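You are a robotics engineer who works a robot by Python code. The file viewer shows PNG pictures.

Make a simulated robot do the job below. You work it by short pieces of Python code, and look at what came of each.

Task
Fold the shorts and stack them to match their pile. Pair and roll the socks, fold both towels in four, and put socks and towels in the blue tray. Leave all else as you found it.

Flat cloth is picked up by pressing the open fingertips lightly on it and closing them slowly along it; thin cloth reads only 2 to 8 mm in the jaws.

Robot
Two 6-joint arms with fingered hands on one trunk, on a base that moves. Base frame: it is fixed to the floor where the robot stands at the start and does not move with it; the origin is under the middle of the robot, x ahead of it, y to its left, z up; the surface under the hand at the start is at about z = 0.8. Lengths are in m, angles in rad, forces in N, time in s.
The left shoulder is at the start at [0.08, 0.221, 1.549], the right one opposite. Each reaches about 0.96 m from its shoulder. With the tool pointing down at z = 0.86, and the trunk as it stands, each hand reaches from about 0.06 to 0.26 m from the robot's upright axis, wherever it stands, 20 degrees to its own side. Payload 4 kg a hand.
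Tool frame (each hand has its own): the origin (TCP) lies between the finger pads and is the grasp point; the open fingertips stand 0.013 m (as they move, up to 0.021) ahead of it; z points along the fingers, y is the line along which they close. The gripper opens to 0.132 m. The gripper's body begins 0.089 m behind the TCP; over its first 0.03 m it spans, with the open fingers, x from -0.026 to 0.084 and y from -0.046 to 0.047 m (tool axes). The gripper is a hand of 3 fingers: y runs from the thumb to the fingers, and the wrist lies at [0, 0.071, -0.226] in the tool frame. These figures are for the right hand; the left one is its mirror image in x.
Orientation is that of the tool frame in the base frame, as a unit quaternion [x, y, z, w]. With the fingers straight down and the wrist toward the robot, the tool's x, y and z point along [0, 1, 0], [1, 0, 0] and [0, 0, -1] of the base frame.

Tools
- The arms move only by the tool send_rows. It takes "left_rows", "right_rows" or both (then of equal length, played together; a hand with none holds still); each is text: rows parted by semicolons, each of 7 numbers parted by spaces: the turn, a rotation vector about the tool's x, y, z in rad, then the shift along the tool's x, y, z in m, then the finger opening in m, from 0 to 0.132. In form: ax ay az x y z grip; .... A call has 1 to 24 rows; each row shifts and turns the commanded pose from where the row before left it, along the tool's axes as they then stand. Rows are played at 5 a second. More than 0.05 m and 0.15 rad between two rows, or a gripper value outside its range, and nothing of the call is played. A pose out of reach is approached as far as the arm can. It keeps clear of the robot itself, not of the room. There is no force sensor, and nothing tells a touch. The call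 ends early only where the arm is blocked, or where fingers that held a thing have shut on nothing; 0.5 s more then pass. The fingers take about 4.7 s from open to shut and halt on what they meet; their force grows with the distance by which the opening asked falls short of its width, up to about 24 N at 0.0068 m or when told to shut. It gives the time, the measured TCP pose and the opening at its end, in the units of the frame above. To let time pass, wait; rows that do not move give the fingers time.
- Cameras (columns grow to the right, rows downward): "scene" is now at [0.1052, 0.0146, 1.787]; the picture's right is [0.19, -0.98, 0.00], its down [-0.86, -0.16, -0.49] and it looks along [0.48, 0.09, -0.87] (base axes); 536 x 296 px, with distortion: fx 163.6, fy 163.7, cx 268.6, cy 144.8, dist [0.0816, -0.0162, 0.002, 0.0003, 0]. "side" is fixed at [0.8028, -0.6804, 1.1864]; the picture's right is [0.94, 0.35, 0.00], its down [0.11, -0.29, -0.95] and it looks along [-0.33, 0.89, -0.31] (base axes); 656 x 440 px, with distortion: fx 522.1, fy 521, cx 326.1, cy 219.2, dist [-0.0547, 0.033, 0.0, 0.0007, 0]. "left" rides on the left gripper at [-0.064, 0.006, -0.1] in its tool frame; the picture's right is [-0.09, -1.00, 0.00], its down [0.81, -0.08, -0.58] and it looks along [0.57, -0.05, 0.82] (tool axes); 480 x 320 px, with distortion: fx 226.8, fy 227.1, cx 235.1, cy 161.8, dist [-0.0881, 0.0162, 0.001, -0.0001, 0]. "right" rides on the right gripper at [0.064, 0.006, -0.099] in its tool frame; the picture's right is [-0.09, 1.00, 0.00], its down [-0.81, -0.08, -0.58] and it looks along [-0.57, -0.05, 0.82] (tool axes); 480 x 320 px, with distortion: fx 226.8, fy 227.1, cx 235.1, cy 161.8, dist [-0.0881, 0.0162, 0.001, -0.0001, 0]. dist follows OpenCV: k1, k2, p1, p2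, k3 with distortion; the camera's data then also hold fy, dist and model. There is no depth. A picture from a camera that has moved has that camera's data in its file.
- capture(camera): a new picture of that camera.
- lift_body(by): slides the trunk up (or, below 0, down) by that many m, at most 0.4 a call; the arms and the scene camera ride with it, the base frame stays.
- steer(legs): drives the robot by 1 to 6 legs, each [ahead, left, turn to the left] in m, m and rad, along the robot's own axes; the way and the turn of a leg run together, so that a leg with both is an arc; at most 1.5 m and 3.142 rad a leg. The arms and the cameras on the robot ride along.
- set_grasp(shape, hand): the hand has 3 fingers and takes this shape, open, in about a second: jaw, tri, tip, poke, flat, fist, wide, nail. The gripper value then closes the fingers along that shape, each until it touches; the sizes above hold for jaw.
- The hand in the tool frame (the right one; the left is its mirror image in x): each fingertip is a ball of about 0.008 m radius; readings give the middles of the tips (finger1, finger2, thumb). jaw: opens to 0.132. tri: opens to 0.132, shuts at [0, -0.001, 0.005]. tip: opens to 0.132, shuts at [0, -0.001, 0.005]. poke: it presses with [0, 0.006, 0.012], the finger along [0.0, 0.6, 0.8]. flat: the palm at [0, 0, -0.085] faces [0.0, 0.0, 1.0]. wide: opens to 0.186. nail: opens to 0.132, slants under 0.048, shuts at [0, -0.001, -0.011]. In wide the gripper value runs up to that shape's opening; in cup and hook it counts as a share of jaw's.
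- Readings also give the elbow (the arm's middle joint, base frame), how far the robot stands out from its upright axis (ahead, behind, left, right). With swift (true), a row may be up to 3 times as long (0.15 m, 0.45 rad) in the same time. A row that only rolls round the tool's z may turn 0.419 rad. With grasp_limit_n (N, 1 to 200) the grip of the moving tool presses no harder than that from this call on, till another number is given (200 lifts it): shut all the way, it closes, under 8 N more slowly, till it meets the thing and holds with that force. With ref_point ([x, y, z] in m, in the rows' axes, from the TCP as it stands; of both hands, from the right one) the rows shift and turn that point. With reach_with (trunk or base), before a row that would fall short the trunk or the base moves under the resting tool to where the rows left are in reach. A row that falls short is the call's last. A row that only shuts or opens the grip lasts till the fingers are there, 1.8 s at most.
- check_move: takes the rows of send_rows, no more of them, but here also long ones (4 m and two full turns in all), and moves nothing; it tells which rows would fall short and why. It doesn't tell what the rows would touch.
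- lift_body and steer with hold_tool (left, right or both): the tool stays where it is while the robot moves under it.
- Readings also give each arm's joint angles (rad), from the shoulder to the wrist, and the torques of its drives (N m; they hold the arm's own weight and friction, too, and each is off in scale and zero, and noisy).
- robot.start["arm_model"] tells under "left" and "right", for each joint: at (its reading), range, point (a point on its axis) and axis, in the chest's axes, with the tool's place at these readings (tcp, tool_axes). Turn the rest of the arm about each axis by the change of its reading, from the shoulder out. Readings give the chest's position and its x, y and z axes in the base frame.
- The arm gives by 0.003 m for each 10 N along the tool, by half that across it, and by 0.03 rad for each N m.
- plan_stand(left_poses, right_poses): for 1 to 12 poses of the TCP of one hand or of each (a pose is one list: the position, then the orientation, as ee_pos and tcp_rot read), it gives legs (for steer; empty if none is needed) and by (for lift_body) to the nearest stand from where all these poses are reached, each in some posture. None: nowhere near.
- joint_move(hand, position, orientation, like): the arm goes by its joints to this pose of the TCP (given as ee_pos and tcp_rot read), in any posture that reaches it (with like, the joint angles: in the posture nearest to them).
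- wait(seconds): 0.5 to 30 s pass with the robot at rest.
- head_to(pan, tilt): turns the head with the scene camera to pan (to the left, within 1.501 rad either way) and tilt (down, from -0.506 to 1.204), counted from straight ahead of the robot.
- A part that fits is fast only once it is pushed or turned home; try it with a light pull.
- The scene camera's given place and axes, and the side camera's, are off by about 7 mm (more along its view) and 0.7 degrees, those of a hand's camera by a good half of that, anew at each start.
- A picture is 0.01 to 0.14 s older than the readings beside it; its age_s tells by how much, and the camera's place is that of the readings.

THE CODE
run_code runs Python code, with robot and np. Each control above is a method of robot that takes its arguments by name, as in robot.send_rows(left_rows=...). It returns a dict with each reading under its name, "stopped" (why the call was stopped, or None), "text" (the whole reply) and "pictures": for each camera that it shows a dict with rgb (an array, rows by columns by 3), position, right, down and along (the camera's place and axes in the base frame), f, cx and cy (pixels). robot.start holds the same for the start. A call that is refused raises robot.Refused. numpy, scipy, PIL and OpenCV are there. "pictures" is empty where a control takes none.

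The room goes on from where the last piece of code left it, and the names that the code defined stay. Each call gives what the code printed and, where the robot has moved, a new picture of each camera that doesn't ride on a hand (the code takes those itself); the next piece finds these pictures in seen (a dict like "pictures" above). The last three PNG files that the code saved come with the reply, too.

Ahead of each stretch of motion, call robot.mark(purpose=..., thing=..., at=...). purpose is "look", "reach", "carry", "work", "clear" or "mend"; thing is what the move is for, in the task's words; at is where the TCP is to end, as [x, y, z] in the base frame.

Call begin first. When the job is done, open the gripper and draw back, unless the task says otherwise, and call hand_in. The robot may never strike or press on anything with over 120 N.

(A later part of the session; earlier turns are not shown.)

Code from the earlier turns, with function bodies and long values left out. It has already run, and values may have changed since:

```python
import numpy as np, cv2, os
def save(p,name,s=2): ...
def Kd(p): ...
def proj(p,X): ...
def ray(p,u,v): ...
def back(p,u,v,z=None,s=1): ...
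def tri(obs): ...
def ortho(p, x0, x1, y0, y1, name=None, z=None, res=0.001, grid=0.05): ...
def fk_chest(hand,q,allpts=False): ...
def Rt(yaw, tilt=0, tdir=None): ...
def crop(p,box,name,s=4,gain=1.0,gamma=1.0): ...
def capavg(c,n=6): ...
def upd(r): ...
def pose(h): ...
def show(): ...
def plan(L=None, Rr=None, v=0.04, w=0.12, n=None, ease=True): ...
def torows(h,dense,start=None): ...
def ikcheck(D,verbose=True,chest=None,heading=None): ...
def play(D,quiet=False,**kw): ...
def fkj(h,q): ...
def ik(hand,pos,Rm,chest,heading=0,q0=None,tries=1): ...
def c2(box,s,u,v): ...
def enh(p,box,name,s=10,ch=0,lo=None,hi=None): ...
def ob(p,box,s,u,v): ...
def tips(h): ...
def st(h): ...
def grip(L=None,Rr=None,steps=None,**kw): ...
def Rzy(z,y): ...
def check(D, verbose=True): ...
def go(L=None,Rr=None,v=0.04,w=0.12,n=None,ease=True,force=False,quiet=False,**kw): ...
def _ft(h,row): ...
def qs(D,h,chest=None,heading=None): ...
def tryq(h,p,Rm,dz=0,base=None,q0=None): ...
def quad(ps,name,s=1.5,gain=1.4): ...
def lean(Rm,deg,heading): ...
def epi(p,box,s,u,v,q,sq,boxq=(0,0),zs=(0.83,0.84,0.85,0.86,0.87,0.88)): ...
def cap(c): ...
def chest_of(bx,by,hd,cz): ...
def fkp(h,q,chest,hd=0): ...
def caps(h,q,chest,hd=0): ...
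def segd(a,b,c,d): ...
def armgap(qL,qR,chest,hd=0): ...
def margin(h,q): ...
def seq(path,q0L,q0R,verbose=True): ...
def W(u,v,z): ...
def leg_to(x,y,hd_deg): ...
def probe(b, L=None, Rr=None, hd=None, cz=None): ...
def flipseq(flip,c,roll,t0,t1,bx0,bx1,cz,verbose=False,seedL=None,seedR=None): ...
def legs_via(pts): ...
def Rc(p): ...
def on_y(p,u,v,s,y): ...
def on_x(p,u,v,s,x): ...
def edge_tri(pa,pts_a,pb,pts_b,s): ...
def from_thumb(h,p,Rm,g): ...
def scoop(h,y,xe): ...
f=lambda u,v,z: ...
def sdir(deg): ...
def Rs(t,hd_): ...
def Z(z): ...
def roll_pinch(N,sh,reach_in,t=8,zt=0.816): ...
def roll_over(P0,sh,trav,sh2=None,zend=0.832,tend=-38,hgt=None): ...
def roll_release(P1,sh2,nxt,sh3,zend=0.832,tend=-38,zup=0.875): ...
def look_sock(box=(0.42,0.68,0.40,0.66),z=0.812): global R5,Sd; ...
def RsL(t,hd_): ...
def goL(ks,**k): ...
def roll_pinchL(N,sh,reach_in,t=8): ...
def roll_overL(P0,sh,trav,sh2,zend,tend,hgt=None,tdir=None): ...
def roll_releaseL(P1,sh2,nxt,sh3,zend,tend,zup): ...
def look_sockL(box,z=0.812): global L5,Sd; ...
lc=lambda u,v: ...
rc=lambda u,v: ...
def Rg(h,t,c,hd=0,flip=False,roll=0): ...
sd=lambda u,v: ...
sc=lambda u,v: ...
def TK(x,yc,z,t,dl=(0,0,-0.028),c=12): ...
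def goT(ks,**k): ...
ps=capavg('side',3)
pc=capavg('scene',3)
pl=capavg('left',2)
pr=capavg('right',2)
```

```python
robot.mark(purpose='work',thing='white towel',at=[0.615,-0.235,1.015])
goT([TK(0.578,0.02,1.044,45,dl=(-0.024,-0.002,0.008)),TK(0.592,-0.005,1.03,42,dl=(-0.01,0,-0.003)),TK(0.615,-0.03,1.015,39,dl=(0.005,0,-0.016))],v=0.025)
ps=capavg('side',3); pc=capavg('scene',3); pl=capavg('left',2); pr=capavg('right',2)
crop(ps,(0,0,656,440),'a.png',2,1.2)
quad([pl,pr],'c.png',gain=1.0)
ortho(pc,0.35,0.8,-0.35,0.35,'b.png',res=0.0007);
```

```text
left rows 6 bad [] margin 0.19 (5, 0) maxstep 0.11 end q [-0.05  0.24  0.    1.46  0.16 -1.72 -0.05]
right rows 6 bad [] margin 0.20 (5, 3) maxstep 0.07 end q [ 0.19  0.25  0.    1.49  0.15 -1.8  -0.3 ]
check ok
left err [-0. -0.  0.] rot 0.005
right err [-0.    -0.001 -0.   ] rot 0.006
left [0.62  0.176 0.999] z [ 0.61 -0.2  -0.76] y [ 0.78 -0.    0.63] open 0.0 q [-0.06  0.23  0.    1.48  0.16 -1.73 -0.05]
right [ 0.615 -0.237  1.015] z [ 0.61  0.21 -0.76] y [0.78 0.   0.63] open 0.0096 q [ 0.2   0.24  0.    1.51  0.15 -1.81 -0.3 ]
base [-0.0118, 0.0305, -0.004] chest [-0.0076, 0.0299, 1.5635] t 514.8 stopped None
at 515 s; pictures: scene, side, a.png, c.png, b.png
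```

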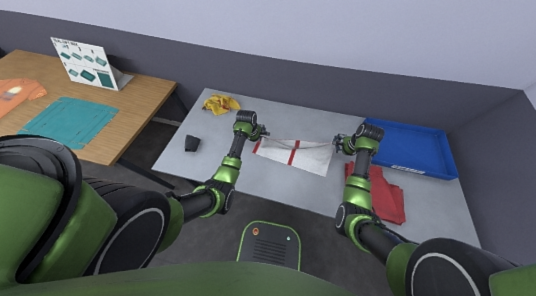

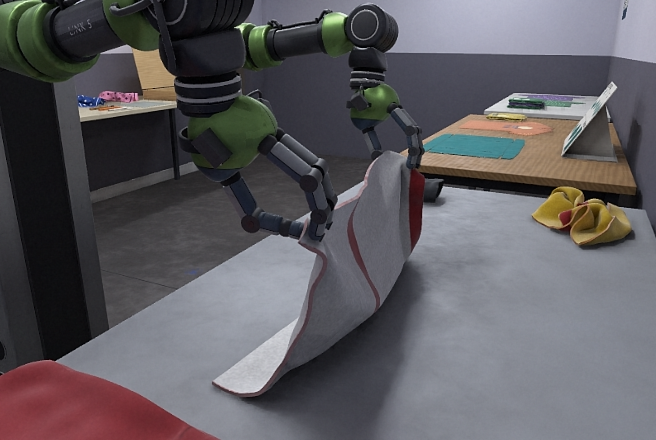

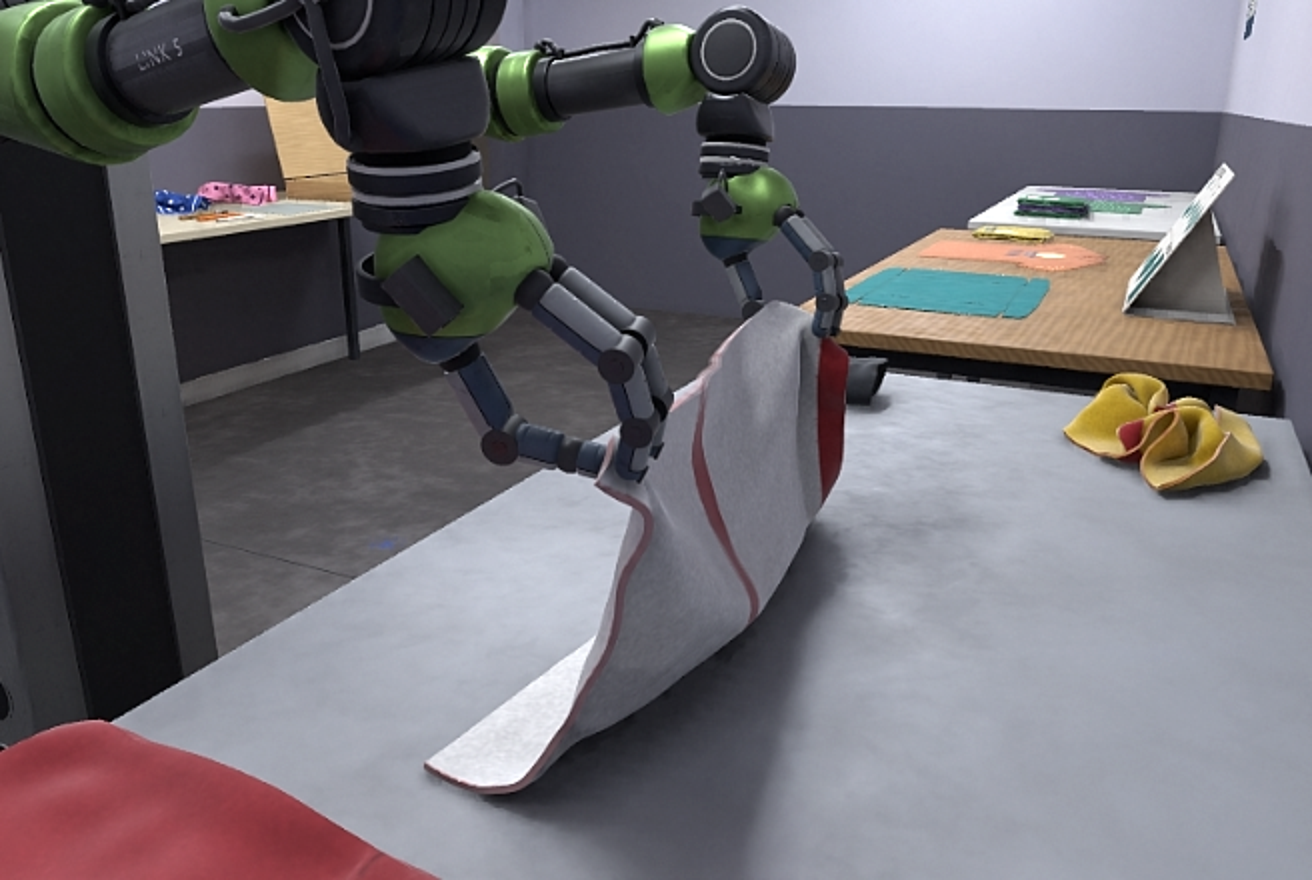

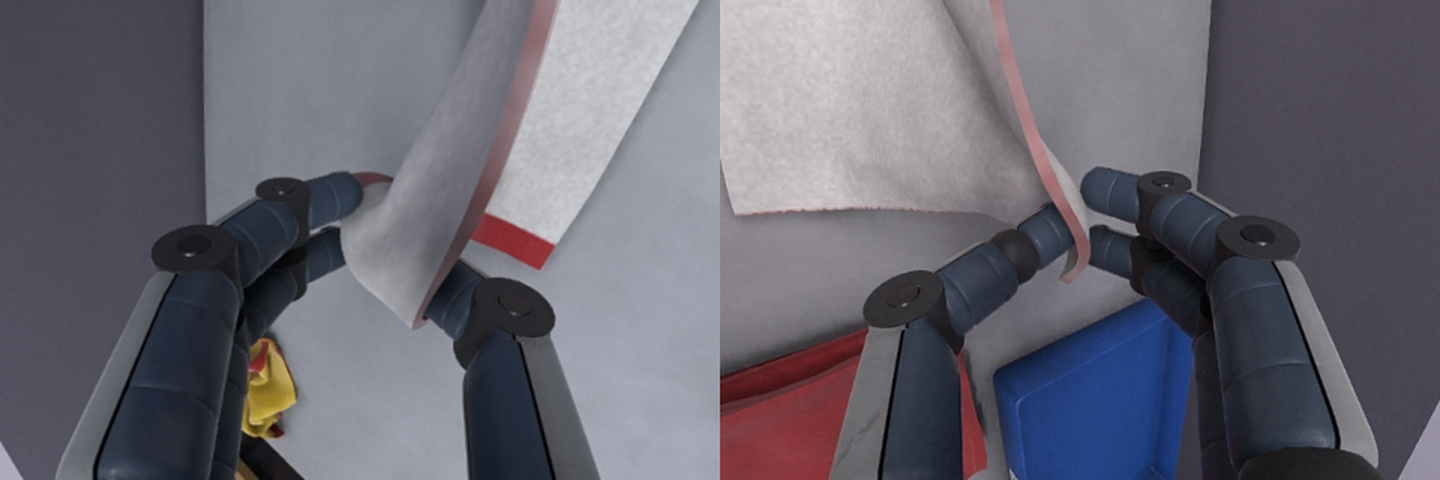

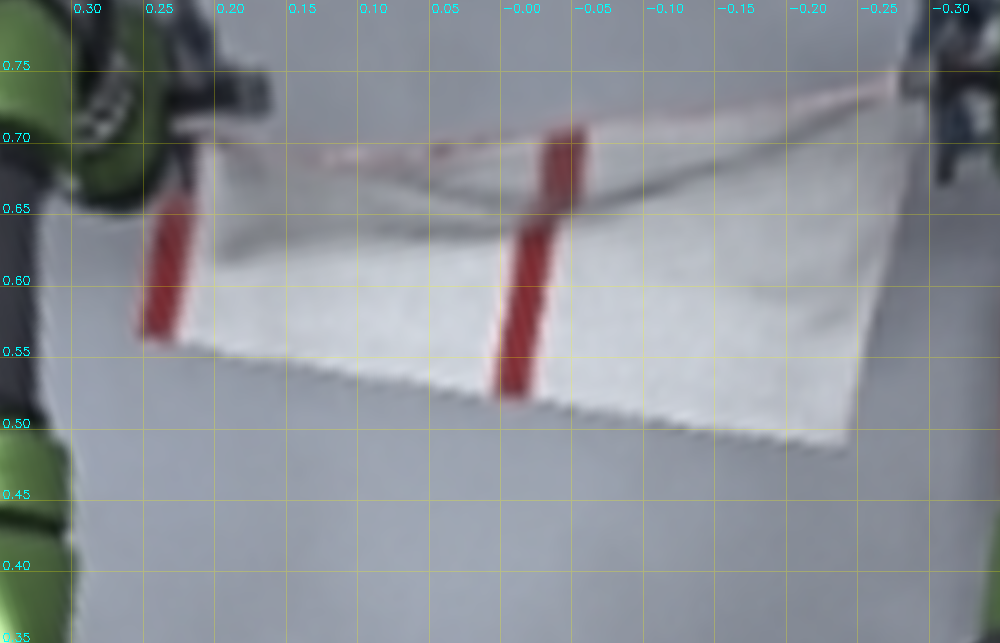

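```python
print('L corner', back(pl,541/1.5,270/1.5,0.803), 'band inner', back(pl,555/1.5,245/1.5,0.803), 'edge', back(pl,698/1.5,2/1.5,0.803))
print('R corner', back(pr,(735-720)/1.5,214/1.5,0.803), back(pr,(900-720)/1.5,208/1.5,0.803), back(pr,(721-720)/1.5,150/1.5,0.803))
print('side R corner', back(ps,425/2,767/2,0.803), back(ps,590/2,640/2,0.803))
print(tips('left'),tips('right'))
P=tri([(pr,(1063-720)/1.5,283/1.5,1),(ps,596/2,484/2,1)]); print('held R corner',P)
crop(pl,(200,60,400,260),'a.png',5); crop(pr,(150,60,350,260),'b.png',5); crop(ps,(270,130,450,280),'c.png',6,1.4)
```

```text
L corner [0.571 0.245 0.803] band inner [0.568 0.221 0.803] edge [0.534 0.057 0.803]
R corner [ 0.488 -0.238  0.803] [ 0.592 -0.262  0.803] [ 0.495 -0.196  0.803]
side R corner [ 0.484 -0.24   0.803] [ 0.513 -0.066  0.803]
[[0.626 0.164 1.   ]
 [0.629 0.187 0.997]
 [0.617 0.176 0.992]] [[ 0.623 -0.225  1.02 ]
 [ 0.625 -0.248  1.016]
 [ 0.609 -0.236  1.01 ]]
held R corner (array([ 0.61 , -0.259,  1.008]), [0.0006, 0.0006])
at 515 s; pictures: a.png, b.png, c.png
```

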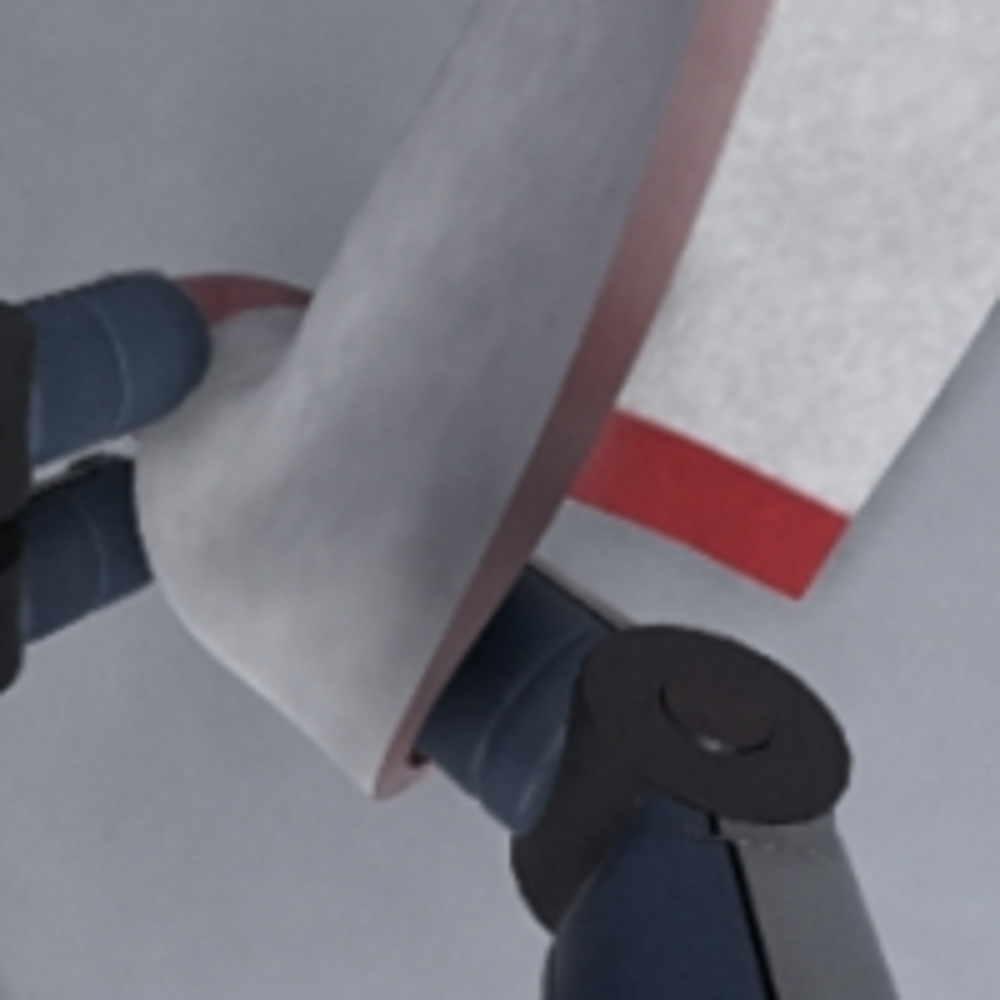

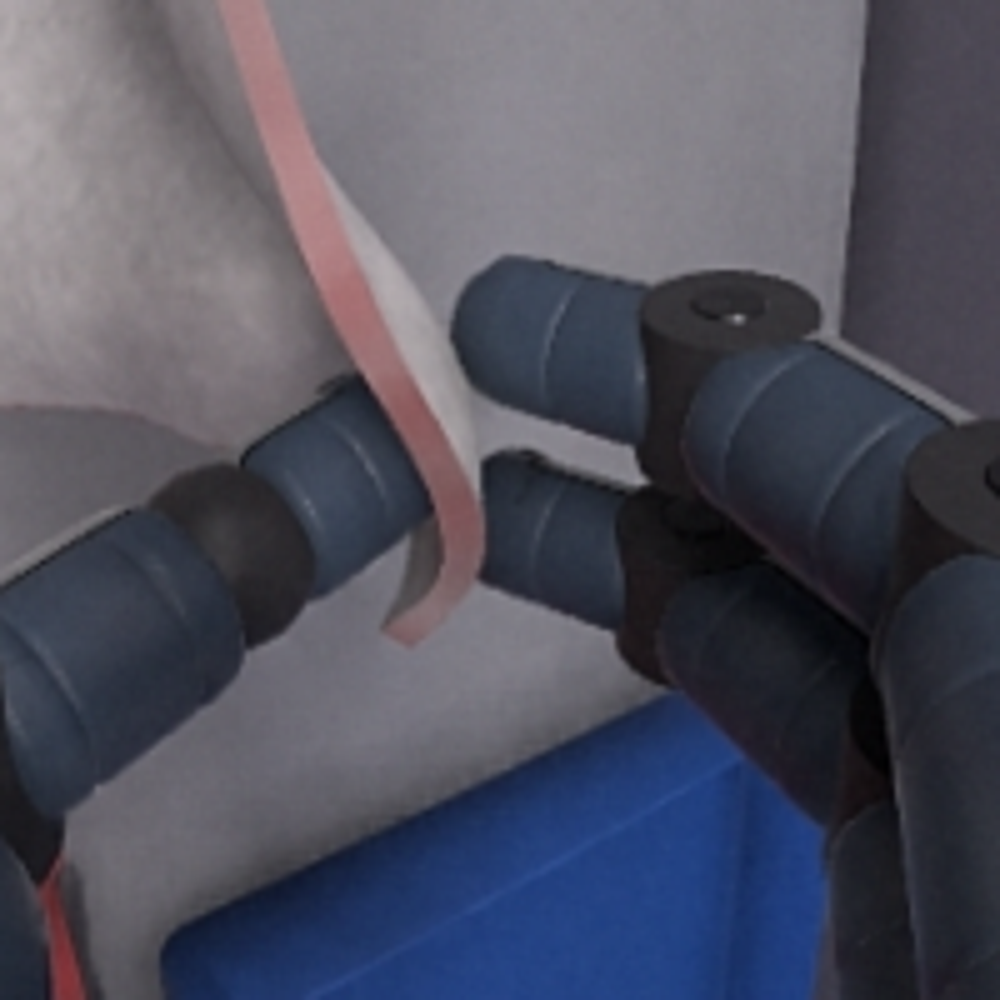

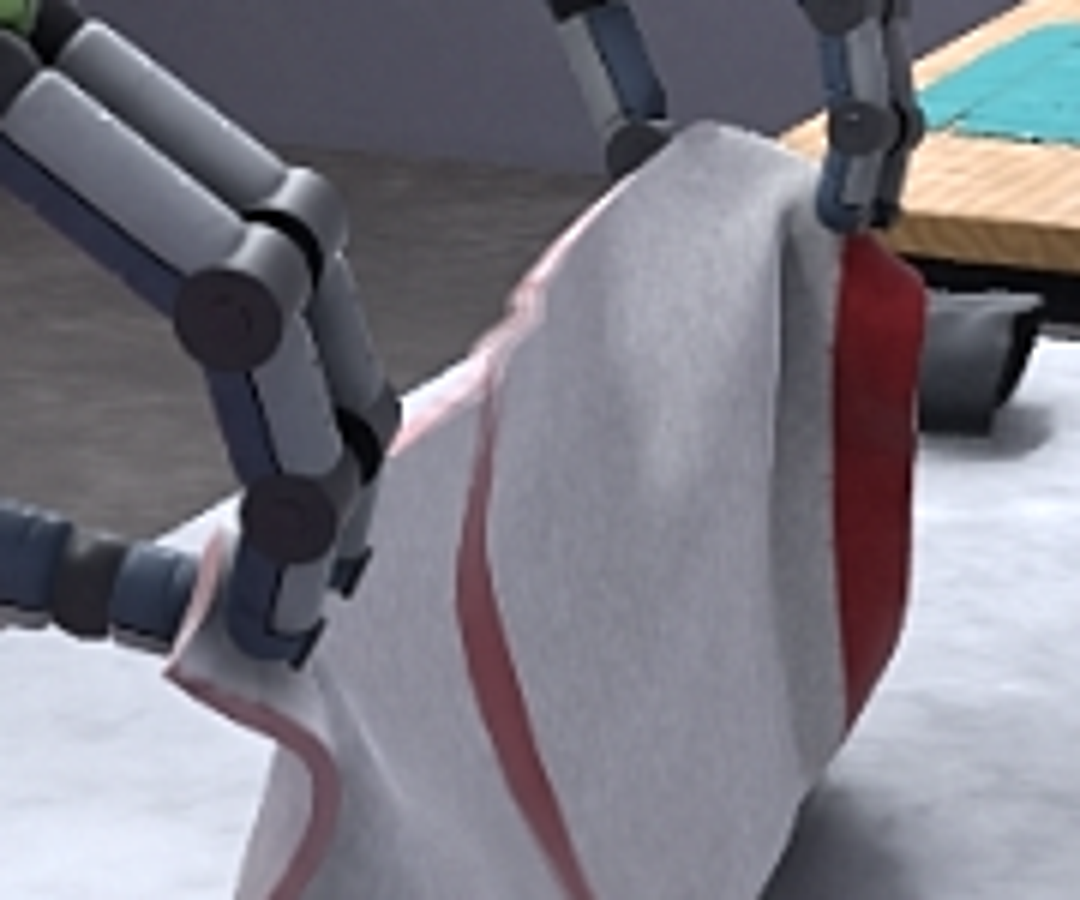

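```python
C0=np.array([0.487,-0.239,0]); th=np.radians(-9.85); NN=np.array([np.cos(th),np.sin(th),0]); UU=np.array([-np.sin(th),np.cos(th),0])
def TF(n,z,t,dn=0,dz=-0.028,ur=0.022,sp=0.412,c=12):
    return ((C0+UU*(ur+sp)+NN*(n+dn)+[0,0,z+dz]),Rg('left',t,c,hd=np.degrees(th)),0),((C0+UU*ur+NN*n+[0,0,z]),Rg('right',t,c,hd=np.degrees(th)),0)
ks=[TF(0.145,0.975,37,dn=-0.03,dz=-0.012),TF(0.15,0.945,35,dn=-0.005,dz=-0.024),TF(0.10,0.91,35,dn=0.012,dz=-0.018),TF(0.055,0.87,35,dn=0.022,dz=-0.009)]
robot.mark(purpose='work',thing='white towel',at=list(ks[-1][1][0]))
goT(ks,v=0.028)
ps=capavg('side',3); pc=capavg('scene',3); pl=capavg('left',2); pr=capavg('right',2)
crop(ps,(0,0,656,440),'a.png',2,1.2)
quad([pl,pr],'c.png',gain=1.0)
ortho(pc,0.35,0.8,-0.35,0.35,'b.png',res=0.0007);
```

```text
left rows 10 bad [] margin 0.30 (5, 0) maxstep 0.31 end q [-0.03  0.49  0.    0.68  0.15 -1.29 -0.32]
right rows 10 bad [] margin 0.23 (5, 0) maxstep 0.08 end q [ 0.17  0.11  0.    1.26  0.16 -1.47 -0.15]
check ok
left err [ 0.001  0.    -0.   ] rot 0.002
right err [ 0.     0.001 -0.001] rot 0.007
left [0.638 0.176 0.861] z [ 0.52 -0.3  -0.8 ] y [ 0.81 -0.14  0.57] open 0.0 q [-0.04  0.47  0.    0.71  0.15 -1.3  -0.31]
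right [ 0.545 -0.225  0.87 ] z [ 0.59  0.12 -0.8 ] y [ 0.81 -0.14  0.57] open 0.0096 q [ 0.18  0.1   0.    1.28  0.17 -1.48 -0.16]
base [-0.0118, 0.0305, -0.004] chest [-0.008, 0.0301, 1.5635] t 518.0 stopped None
at 518 s; pictures: scene, side, a.png, c.png, b.png
```

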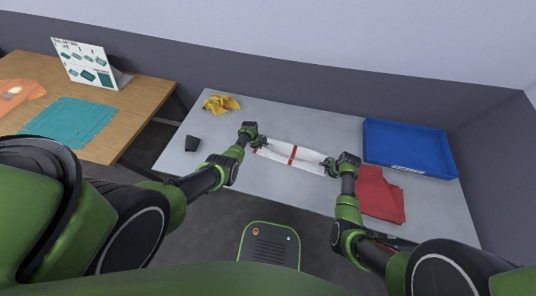

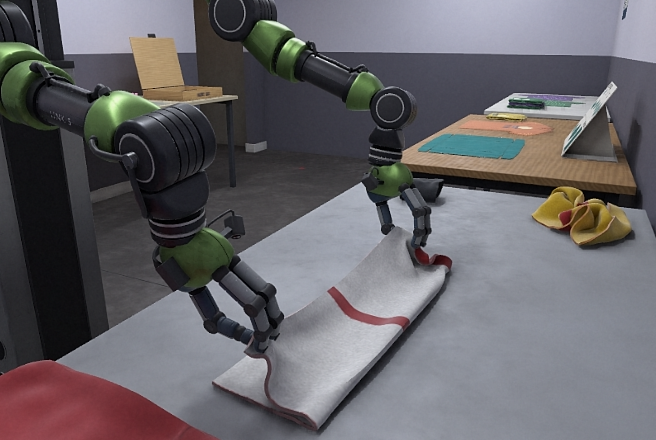

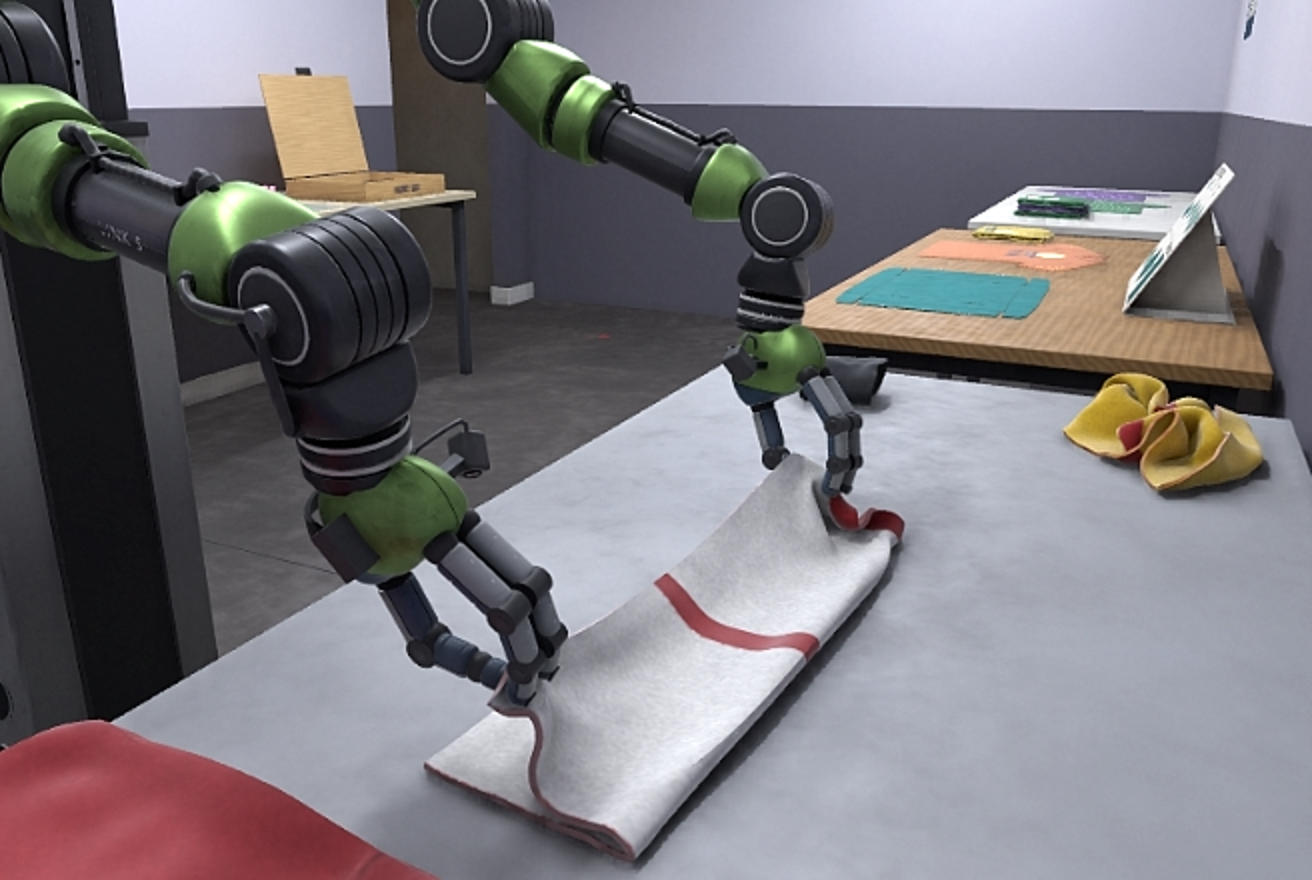

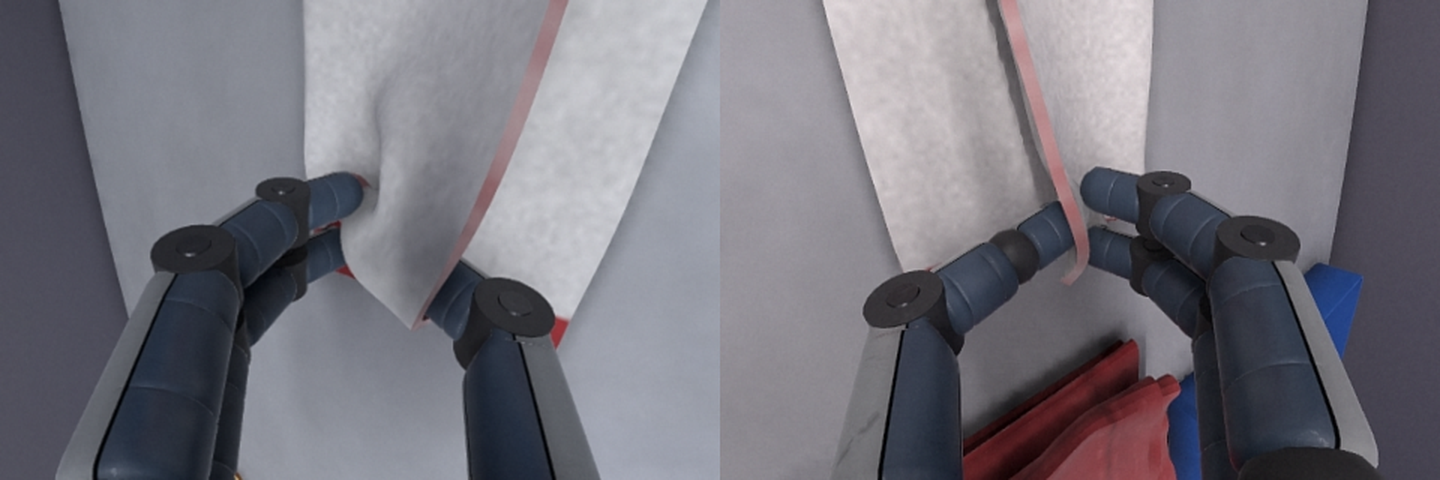

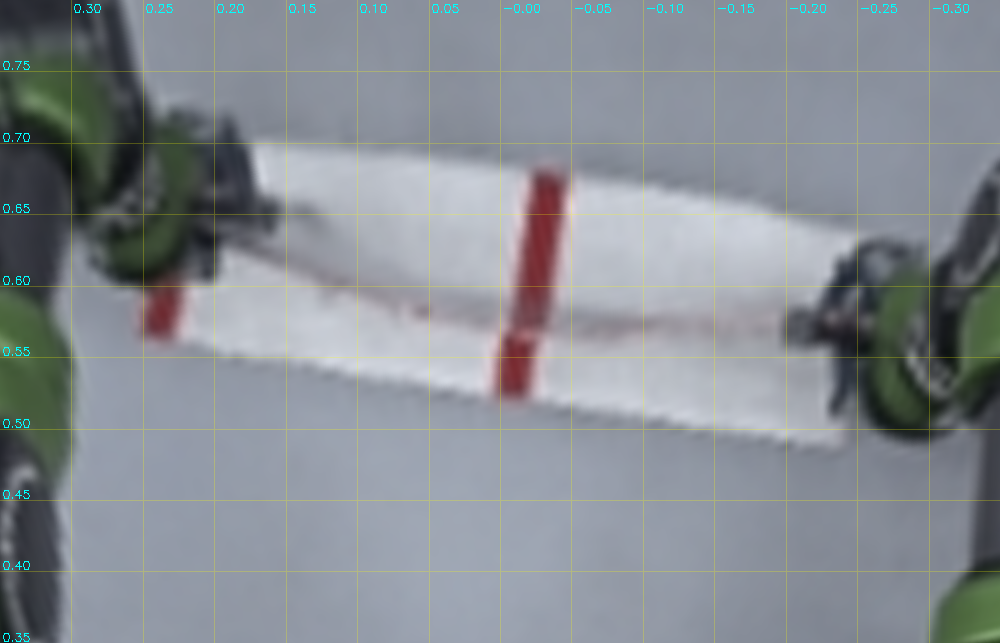

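```python
ps=capavg('side',8); crop(ps,(360,200,480,300),'a.png',9,1.3)
print('fold R', back(ps,633/2,860/2,0.803),'fold mid',back(ps,810/2,660/2,0.803),'fold L',back(ps,903/2,535/2,0.805))
for nm,P in (('R',back(ps,633/2,860/2,0.803)),('mid',back(ps,810/2,660/2,0.803)),('L',back(ps,903/2,535/2,0.805)),('c',back(ps,425/2,767/2,0.803))): print(nm,(P-C0)@NN,(P-C0)@UU)
pc=capavg('scene',8); crop(pc,(230,115,360,190),'b.png',9,1.2)
```

```text
fold R [ 0.63  -0.27   0.803] fold mid [ 0.671 -0.038  0.803] fold L [0.701 0.201 0.805]
R 0.14654661707943967 -0.0056936212389052596
mid 0.1467111892917683 0.2296239950736689
L 0.13516167467451604 0.4700081091297535
c -0.002508487447227186 -0.0015919007786061434
at 518 s; pictures: a.png, b.png
```

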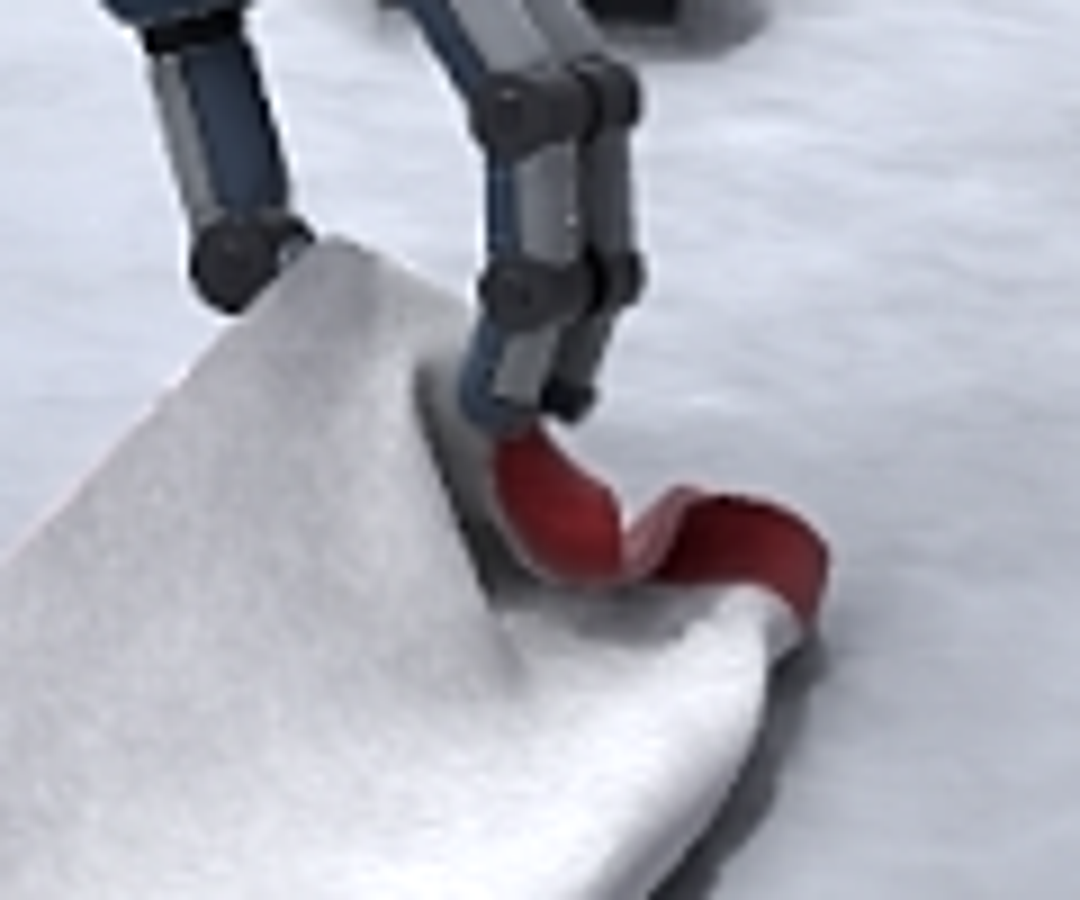

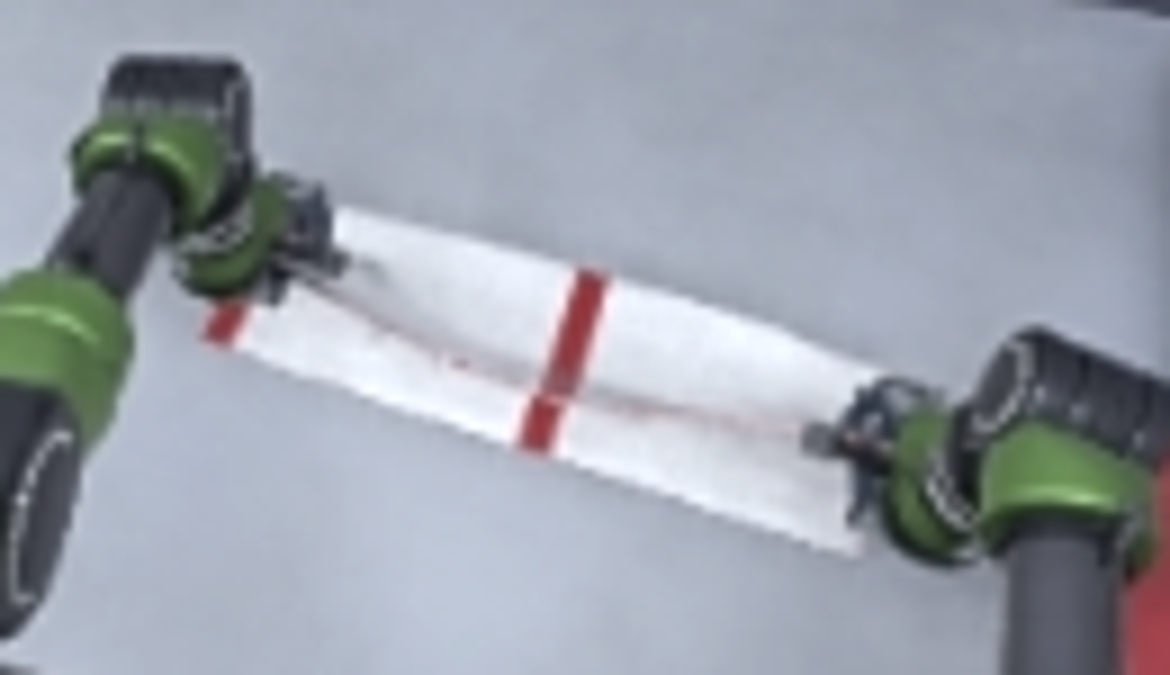

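```python
ks=[TF(0.028,0.848,35,dn=0.016,dz=0.0,sp=0.420),TF(0.013,0.827,35,dn=0.02,dz=0.0,sp=0.425)]
robot.mark(purpose='work',thing='white towel',at=list(ks[-1][1][0]))
goT(ks,v=0.022)
ps=capavg('side',6); pc=capavg('scene',6); pl=capavg('left',2); pr=capavg('right',2)
crop(ps,(180,160,480,440),'a.png',4,1.2)
quad([pl,pr],'c.png',gain=1.0)
ortho(pc,0.35,0.8,-0.35,0.35,'b.png',res=0.0007);
```

```text
left rows 4 bad [] margin 0.68 (5, 1) maxstep 0.06 end q [ 0.01  0.39  0.    0.73  0.15 -1.25 -0.36]
right rows 4 bad [] margin 0.55 (5, 0) maxstep 0.04 end q [ 0.17  0.04  0.    1.21  0.16 -1.36 -0.17]
check ok
left err [ 0.     0.    -0.001] rot 0.003
right err [-0. -0.  0.] rot 0.005
left [0.596 0.196 0.826] z [ 0.52 -0.3  -0.8 ] y [ 0.81 -0.14  0.58] open 0.0 q [ 0.01  0.37  0.    0.76  0.15 -1.26 -0.36]
right [ 0.503 -0.22   0.827] z [ 0.59  0.11 -0.8 ] y [ 0.81 -0.14  0.58] open 0.0096 q [ 0.18  0.03  0.    1.24  0.16 -1.36 -0.18]
base [-0.0118, 0.0305, -0.004] chest [-0.0079, 0.03, 1.5635] t 519.7 stopped None
at 520 s; pictures: scene, side, a.png, c.png, b.png
```

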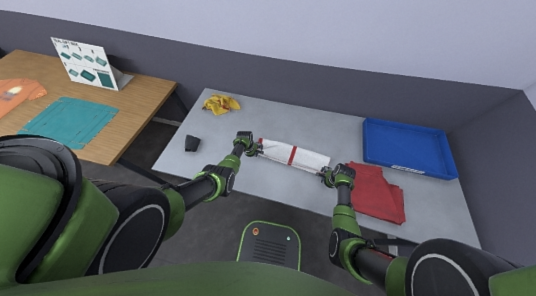

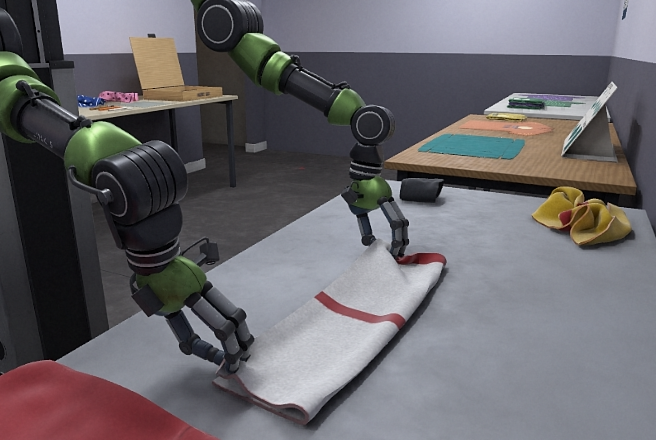

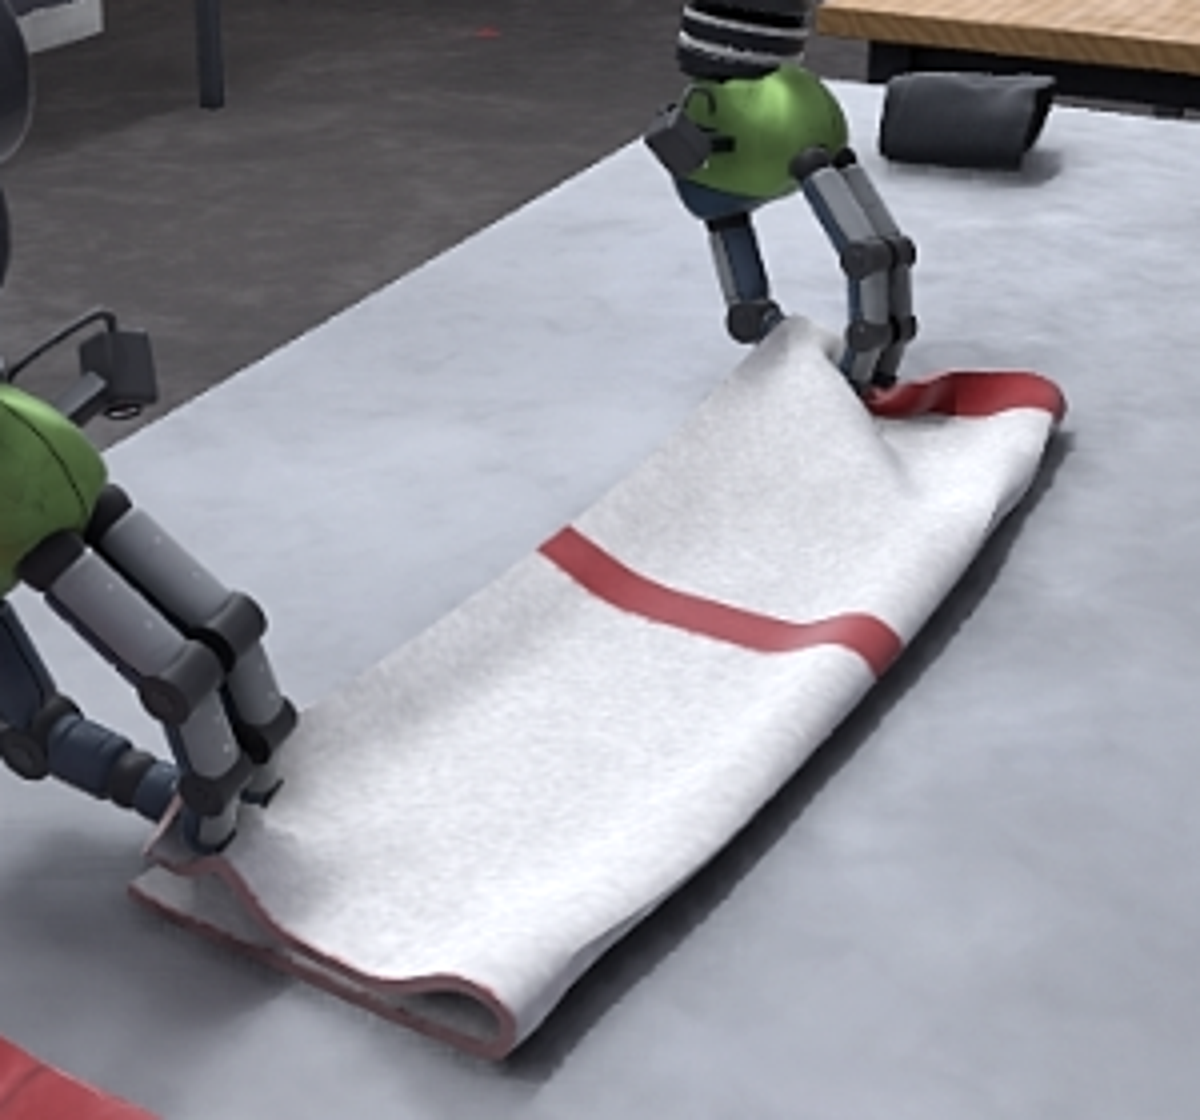

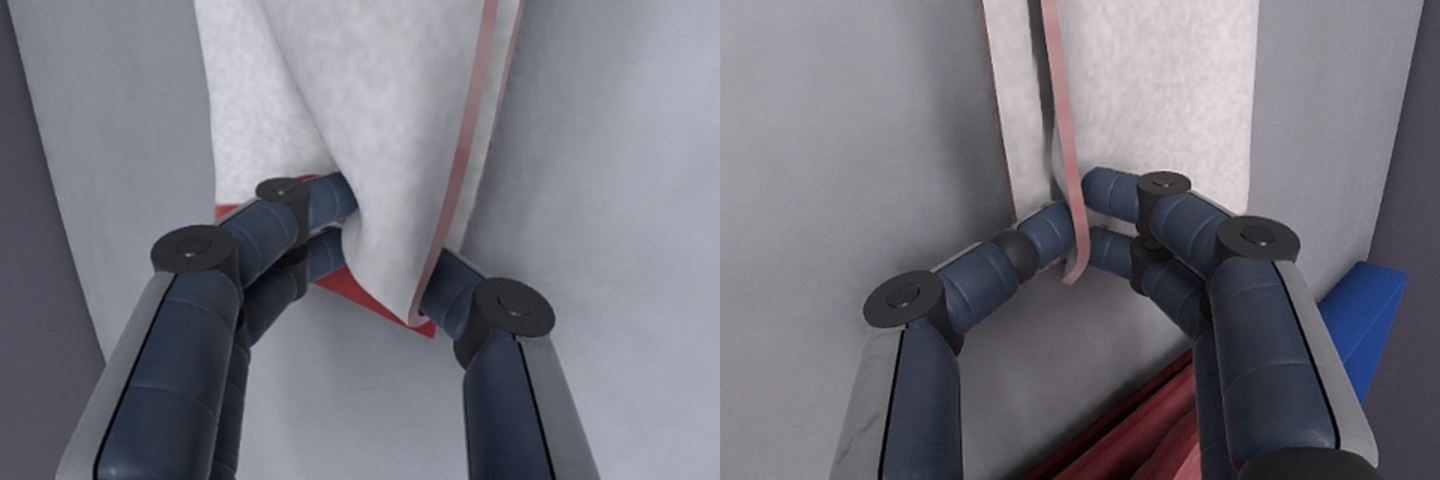

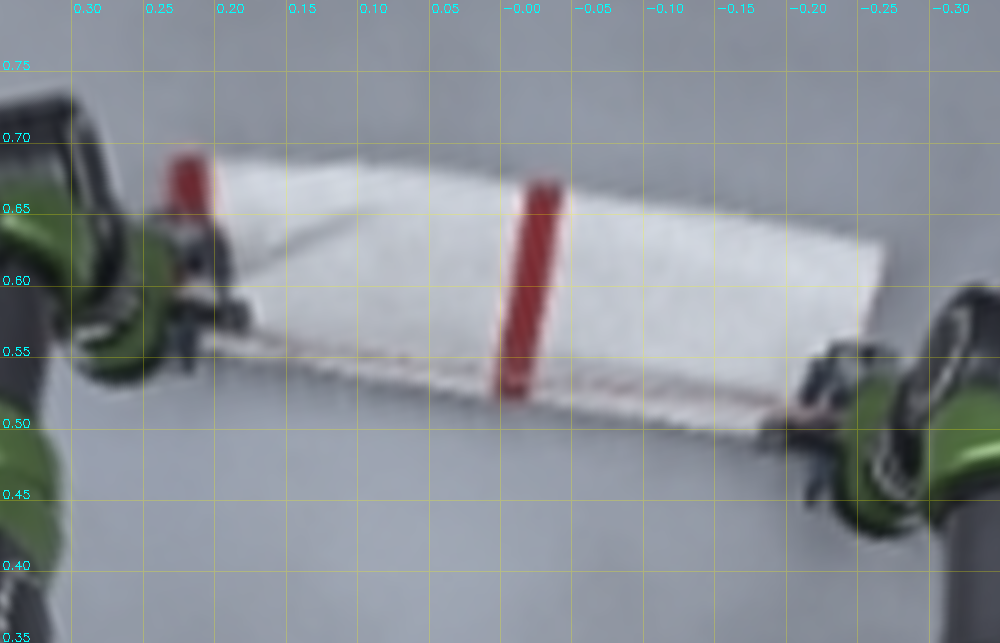

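```python
RL=pose('left')[1]; RR=pose('right')[1]
tl=tips('left')[2]; tr=tips('right')[2]; print(tl,tr)
L=[from_thumb('left',tl+UU*0.004+[0,0,0.001],RL,0.03),from_thumb('left',tl+UU*0.035-NN*0.02+[0,0,0.002],RL,0.04),from_thumb('left',tl+UU*0.07-NN*0.05+[0,0,0.012],RL,0.045),from_thumb('left',tl+UU*0.09-NN*0.08+[0,0,0.08],RL,0.05)]
Rr=[from_thumb('right',tr-NN*0.002,RR,0.03),from_thumb('right',tr-NN*0.025+[0,0,0.002],RR,0.04),from_thumb('right',tr-NN*0.045+[0,0,0.02],RR,0.05),from_thumb('right',tr-NN*0.05+UU*0.02+[0,0,0.09],RR,0.06)]
robot.mark(purpose='clear',thing='white towel',at=list(Rr[-1][0]))
go(L=L,Rr=Rr,v=[0.02,0.02,0.028,0.04])
ps=capavg('side',6); pc=capavg('scene',6); pl=capavg('left',2); pr=capavg('right',2)
crop(ps,(180,160,480,440),'a.png',4,1.2)
quad([pl,pr],'c.png',gain=1.0)
ortho(pc,0.35,0.8,-0.35,0.35,'b.png',res=0.0007);
```

```text
[0.593 0.196 0.819] [ 0.498 -0.218  0.823]
left rows 9 bad [] margin 0.34 (5, 8) maxstep 0.20 end q [ 0.24  0.16  0.    1.34  0.11 -1.66 -0.54]
right rows 9 bad [] margin 0.32 (5, 8) maxstep 0.13 end q [ 0.11 -0.11  0.    1.71  0.16 -1.68 -0.06]
check ok
left err [0. 0. 0.] rot 0.002
right err [0.001 0.001 0.   ] rot 0.005
left [0.555 0.295 0.922] z [ 0.52 -0.3  -0.8 ] y [ 0.81 -0.14  0.57] open 0.0496 q [ 0.23  0.16  0.    1.36  0.11 -1.67 -0.53]
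right [ 0.482 -0.195  0.939] z [ 0.59  0.11 -0.8 ] y [ 0.81 -0.14  0.57] open 0.0596 q [ 0.12 -0.12  0.    1.72  0.16 -1.69 -0.06]
base [-0.0119, 0.0305, -0.004] chest [-0.0086, 0.0305, 1.5635] t 522.3 stopped None
at 522 s; pictures: scene, side, a.png, c.png, b.png
```

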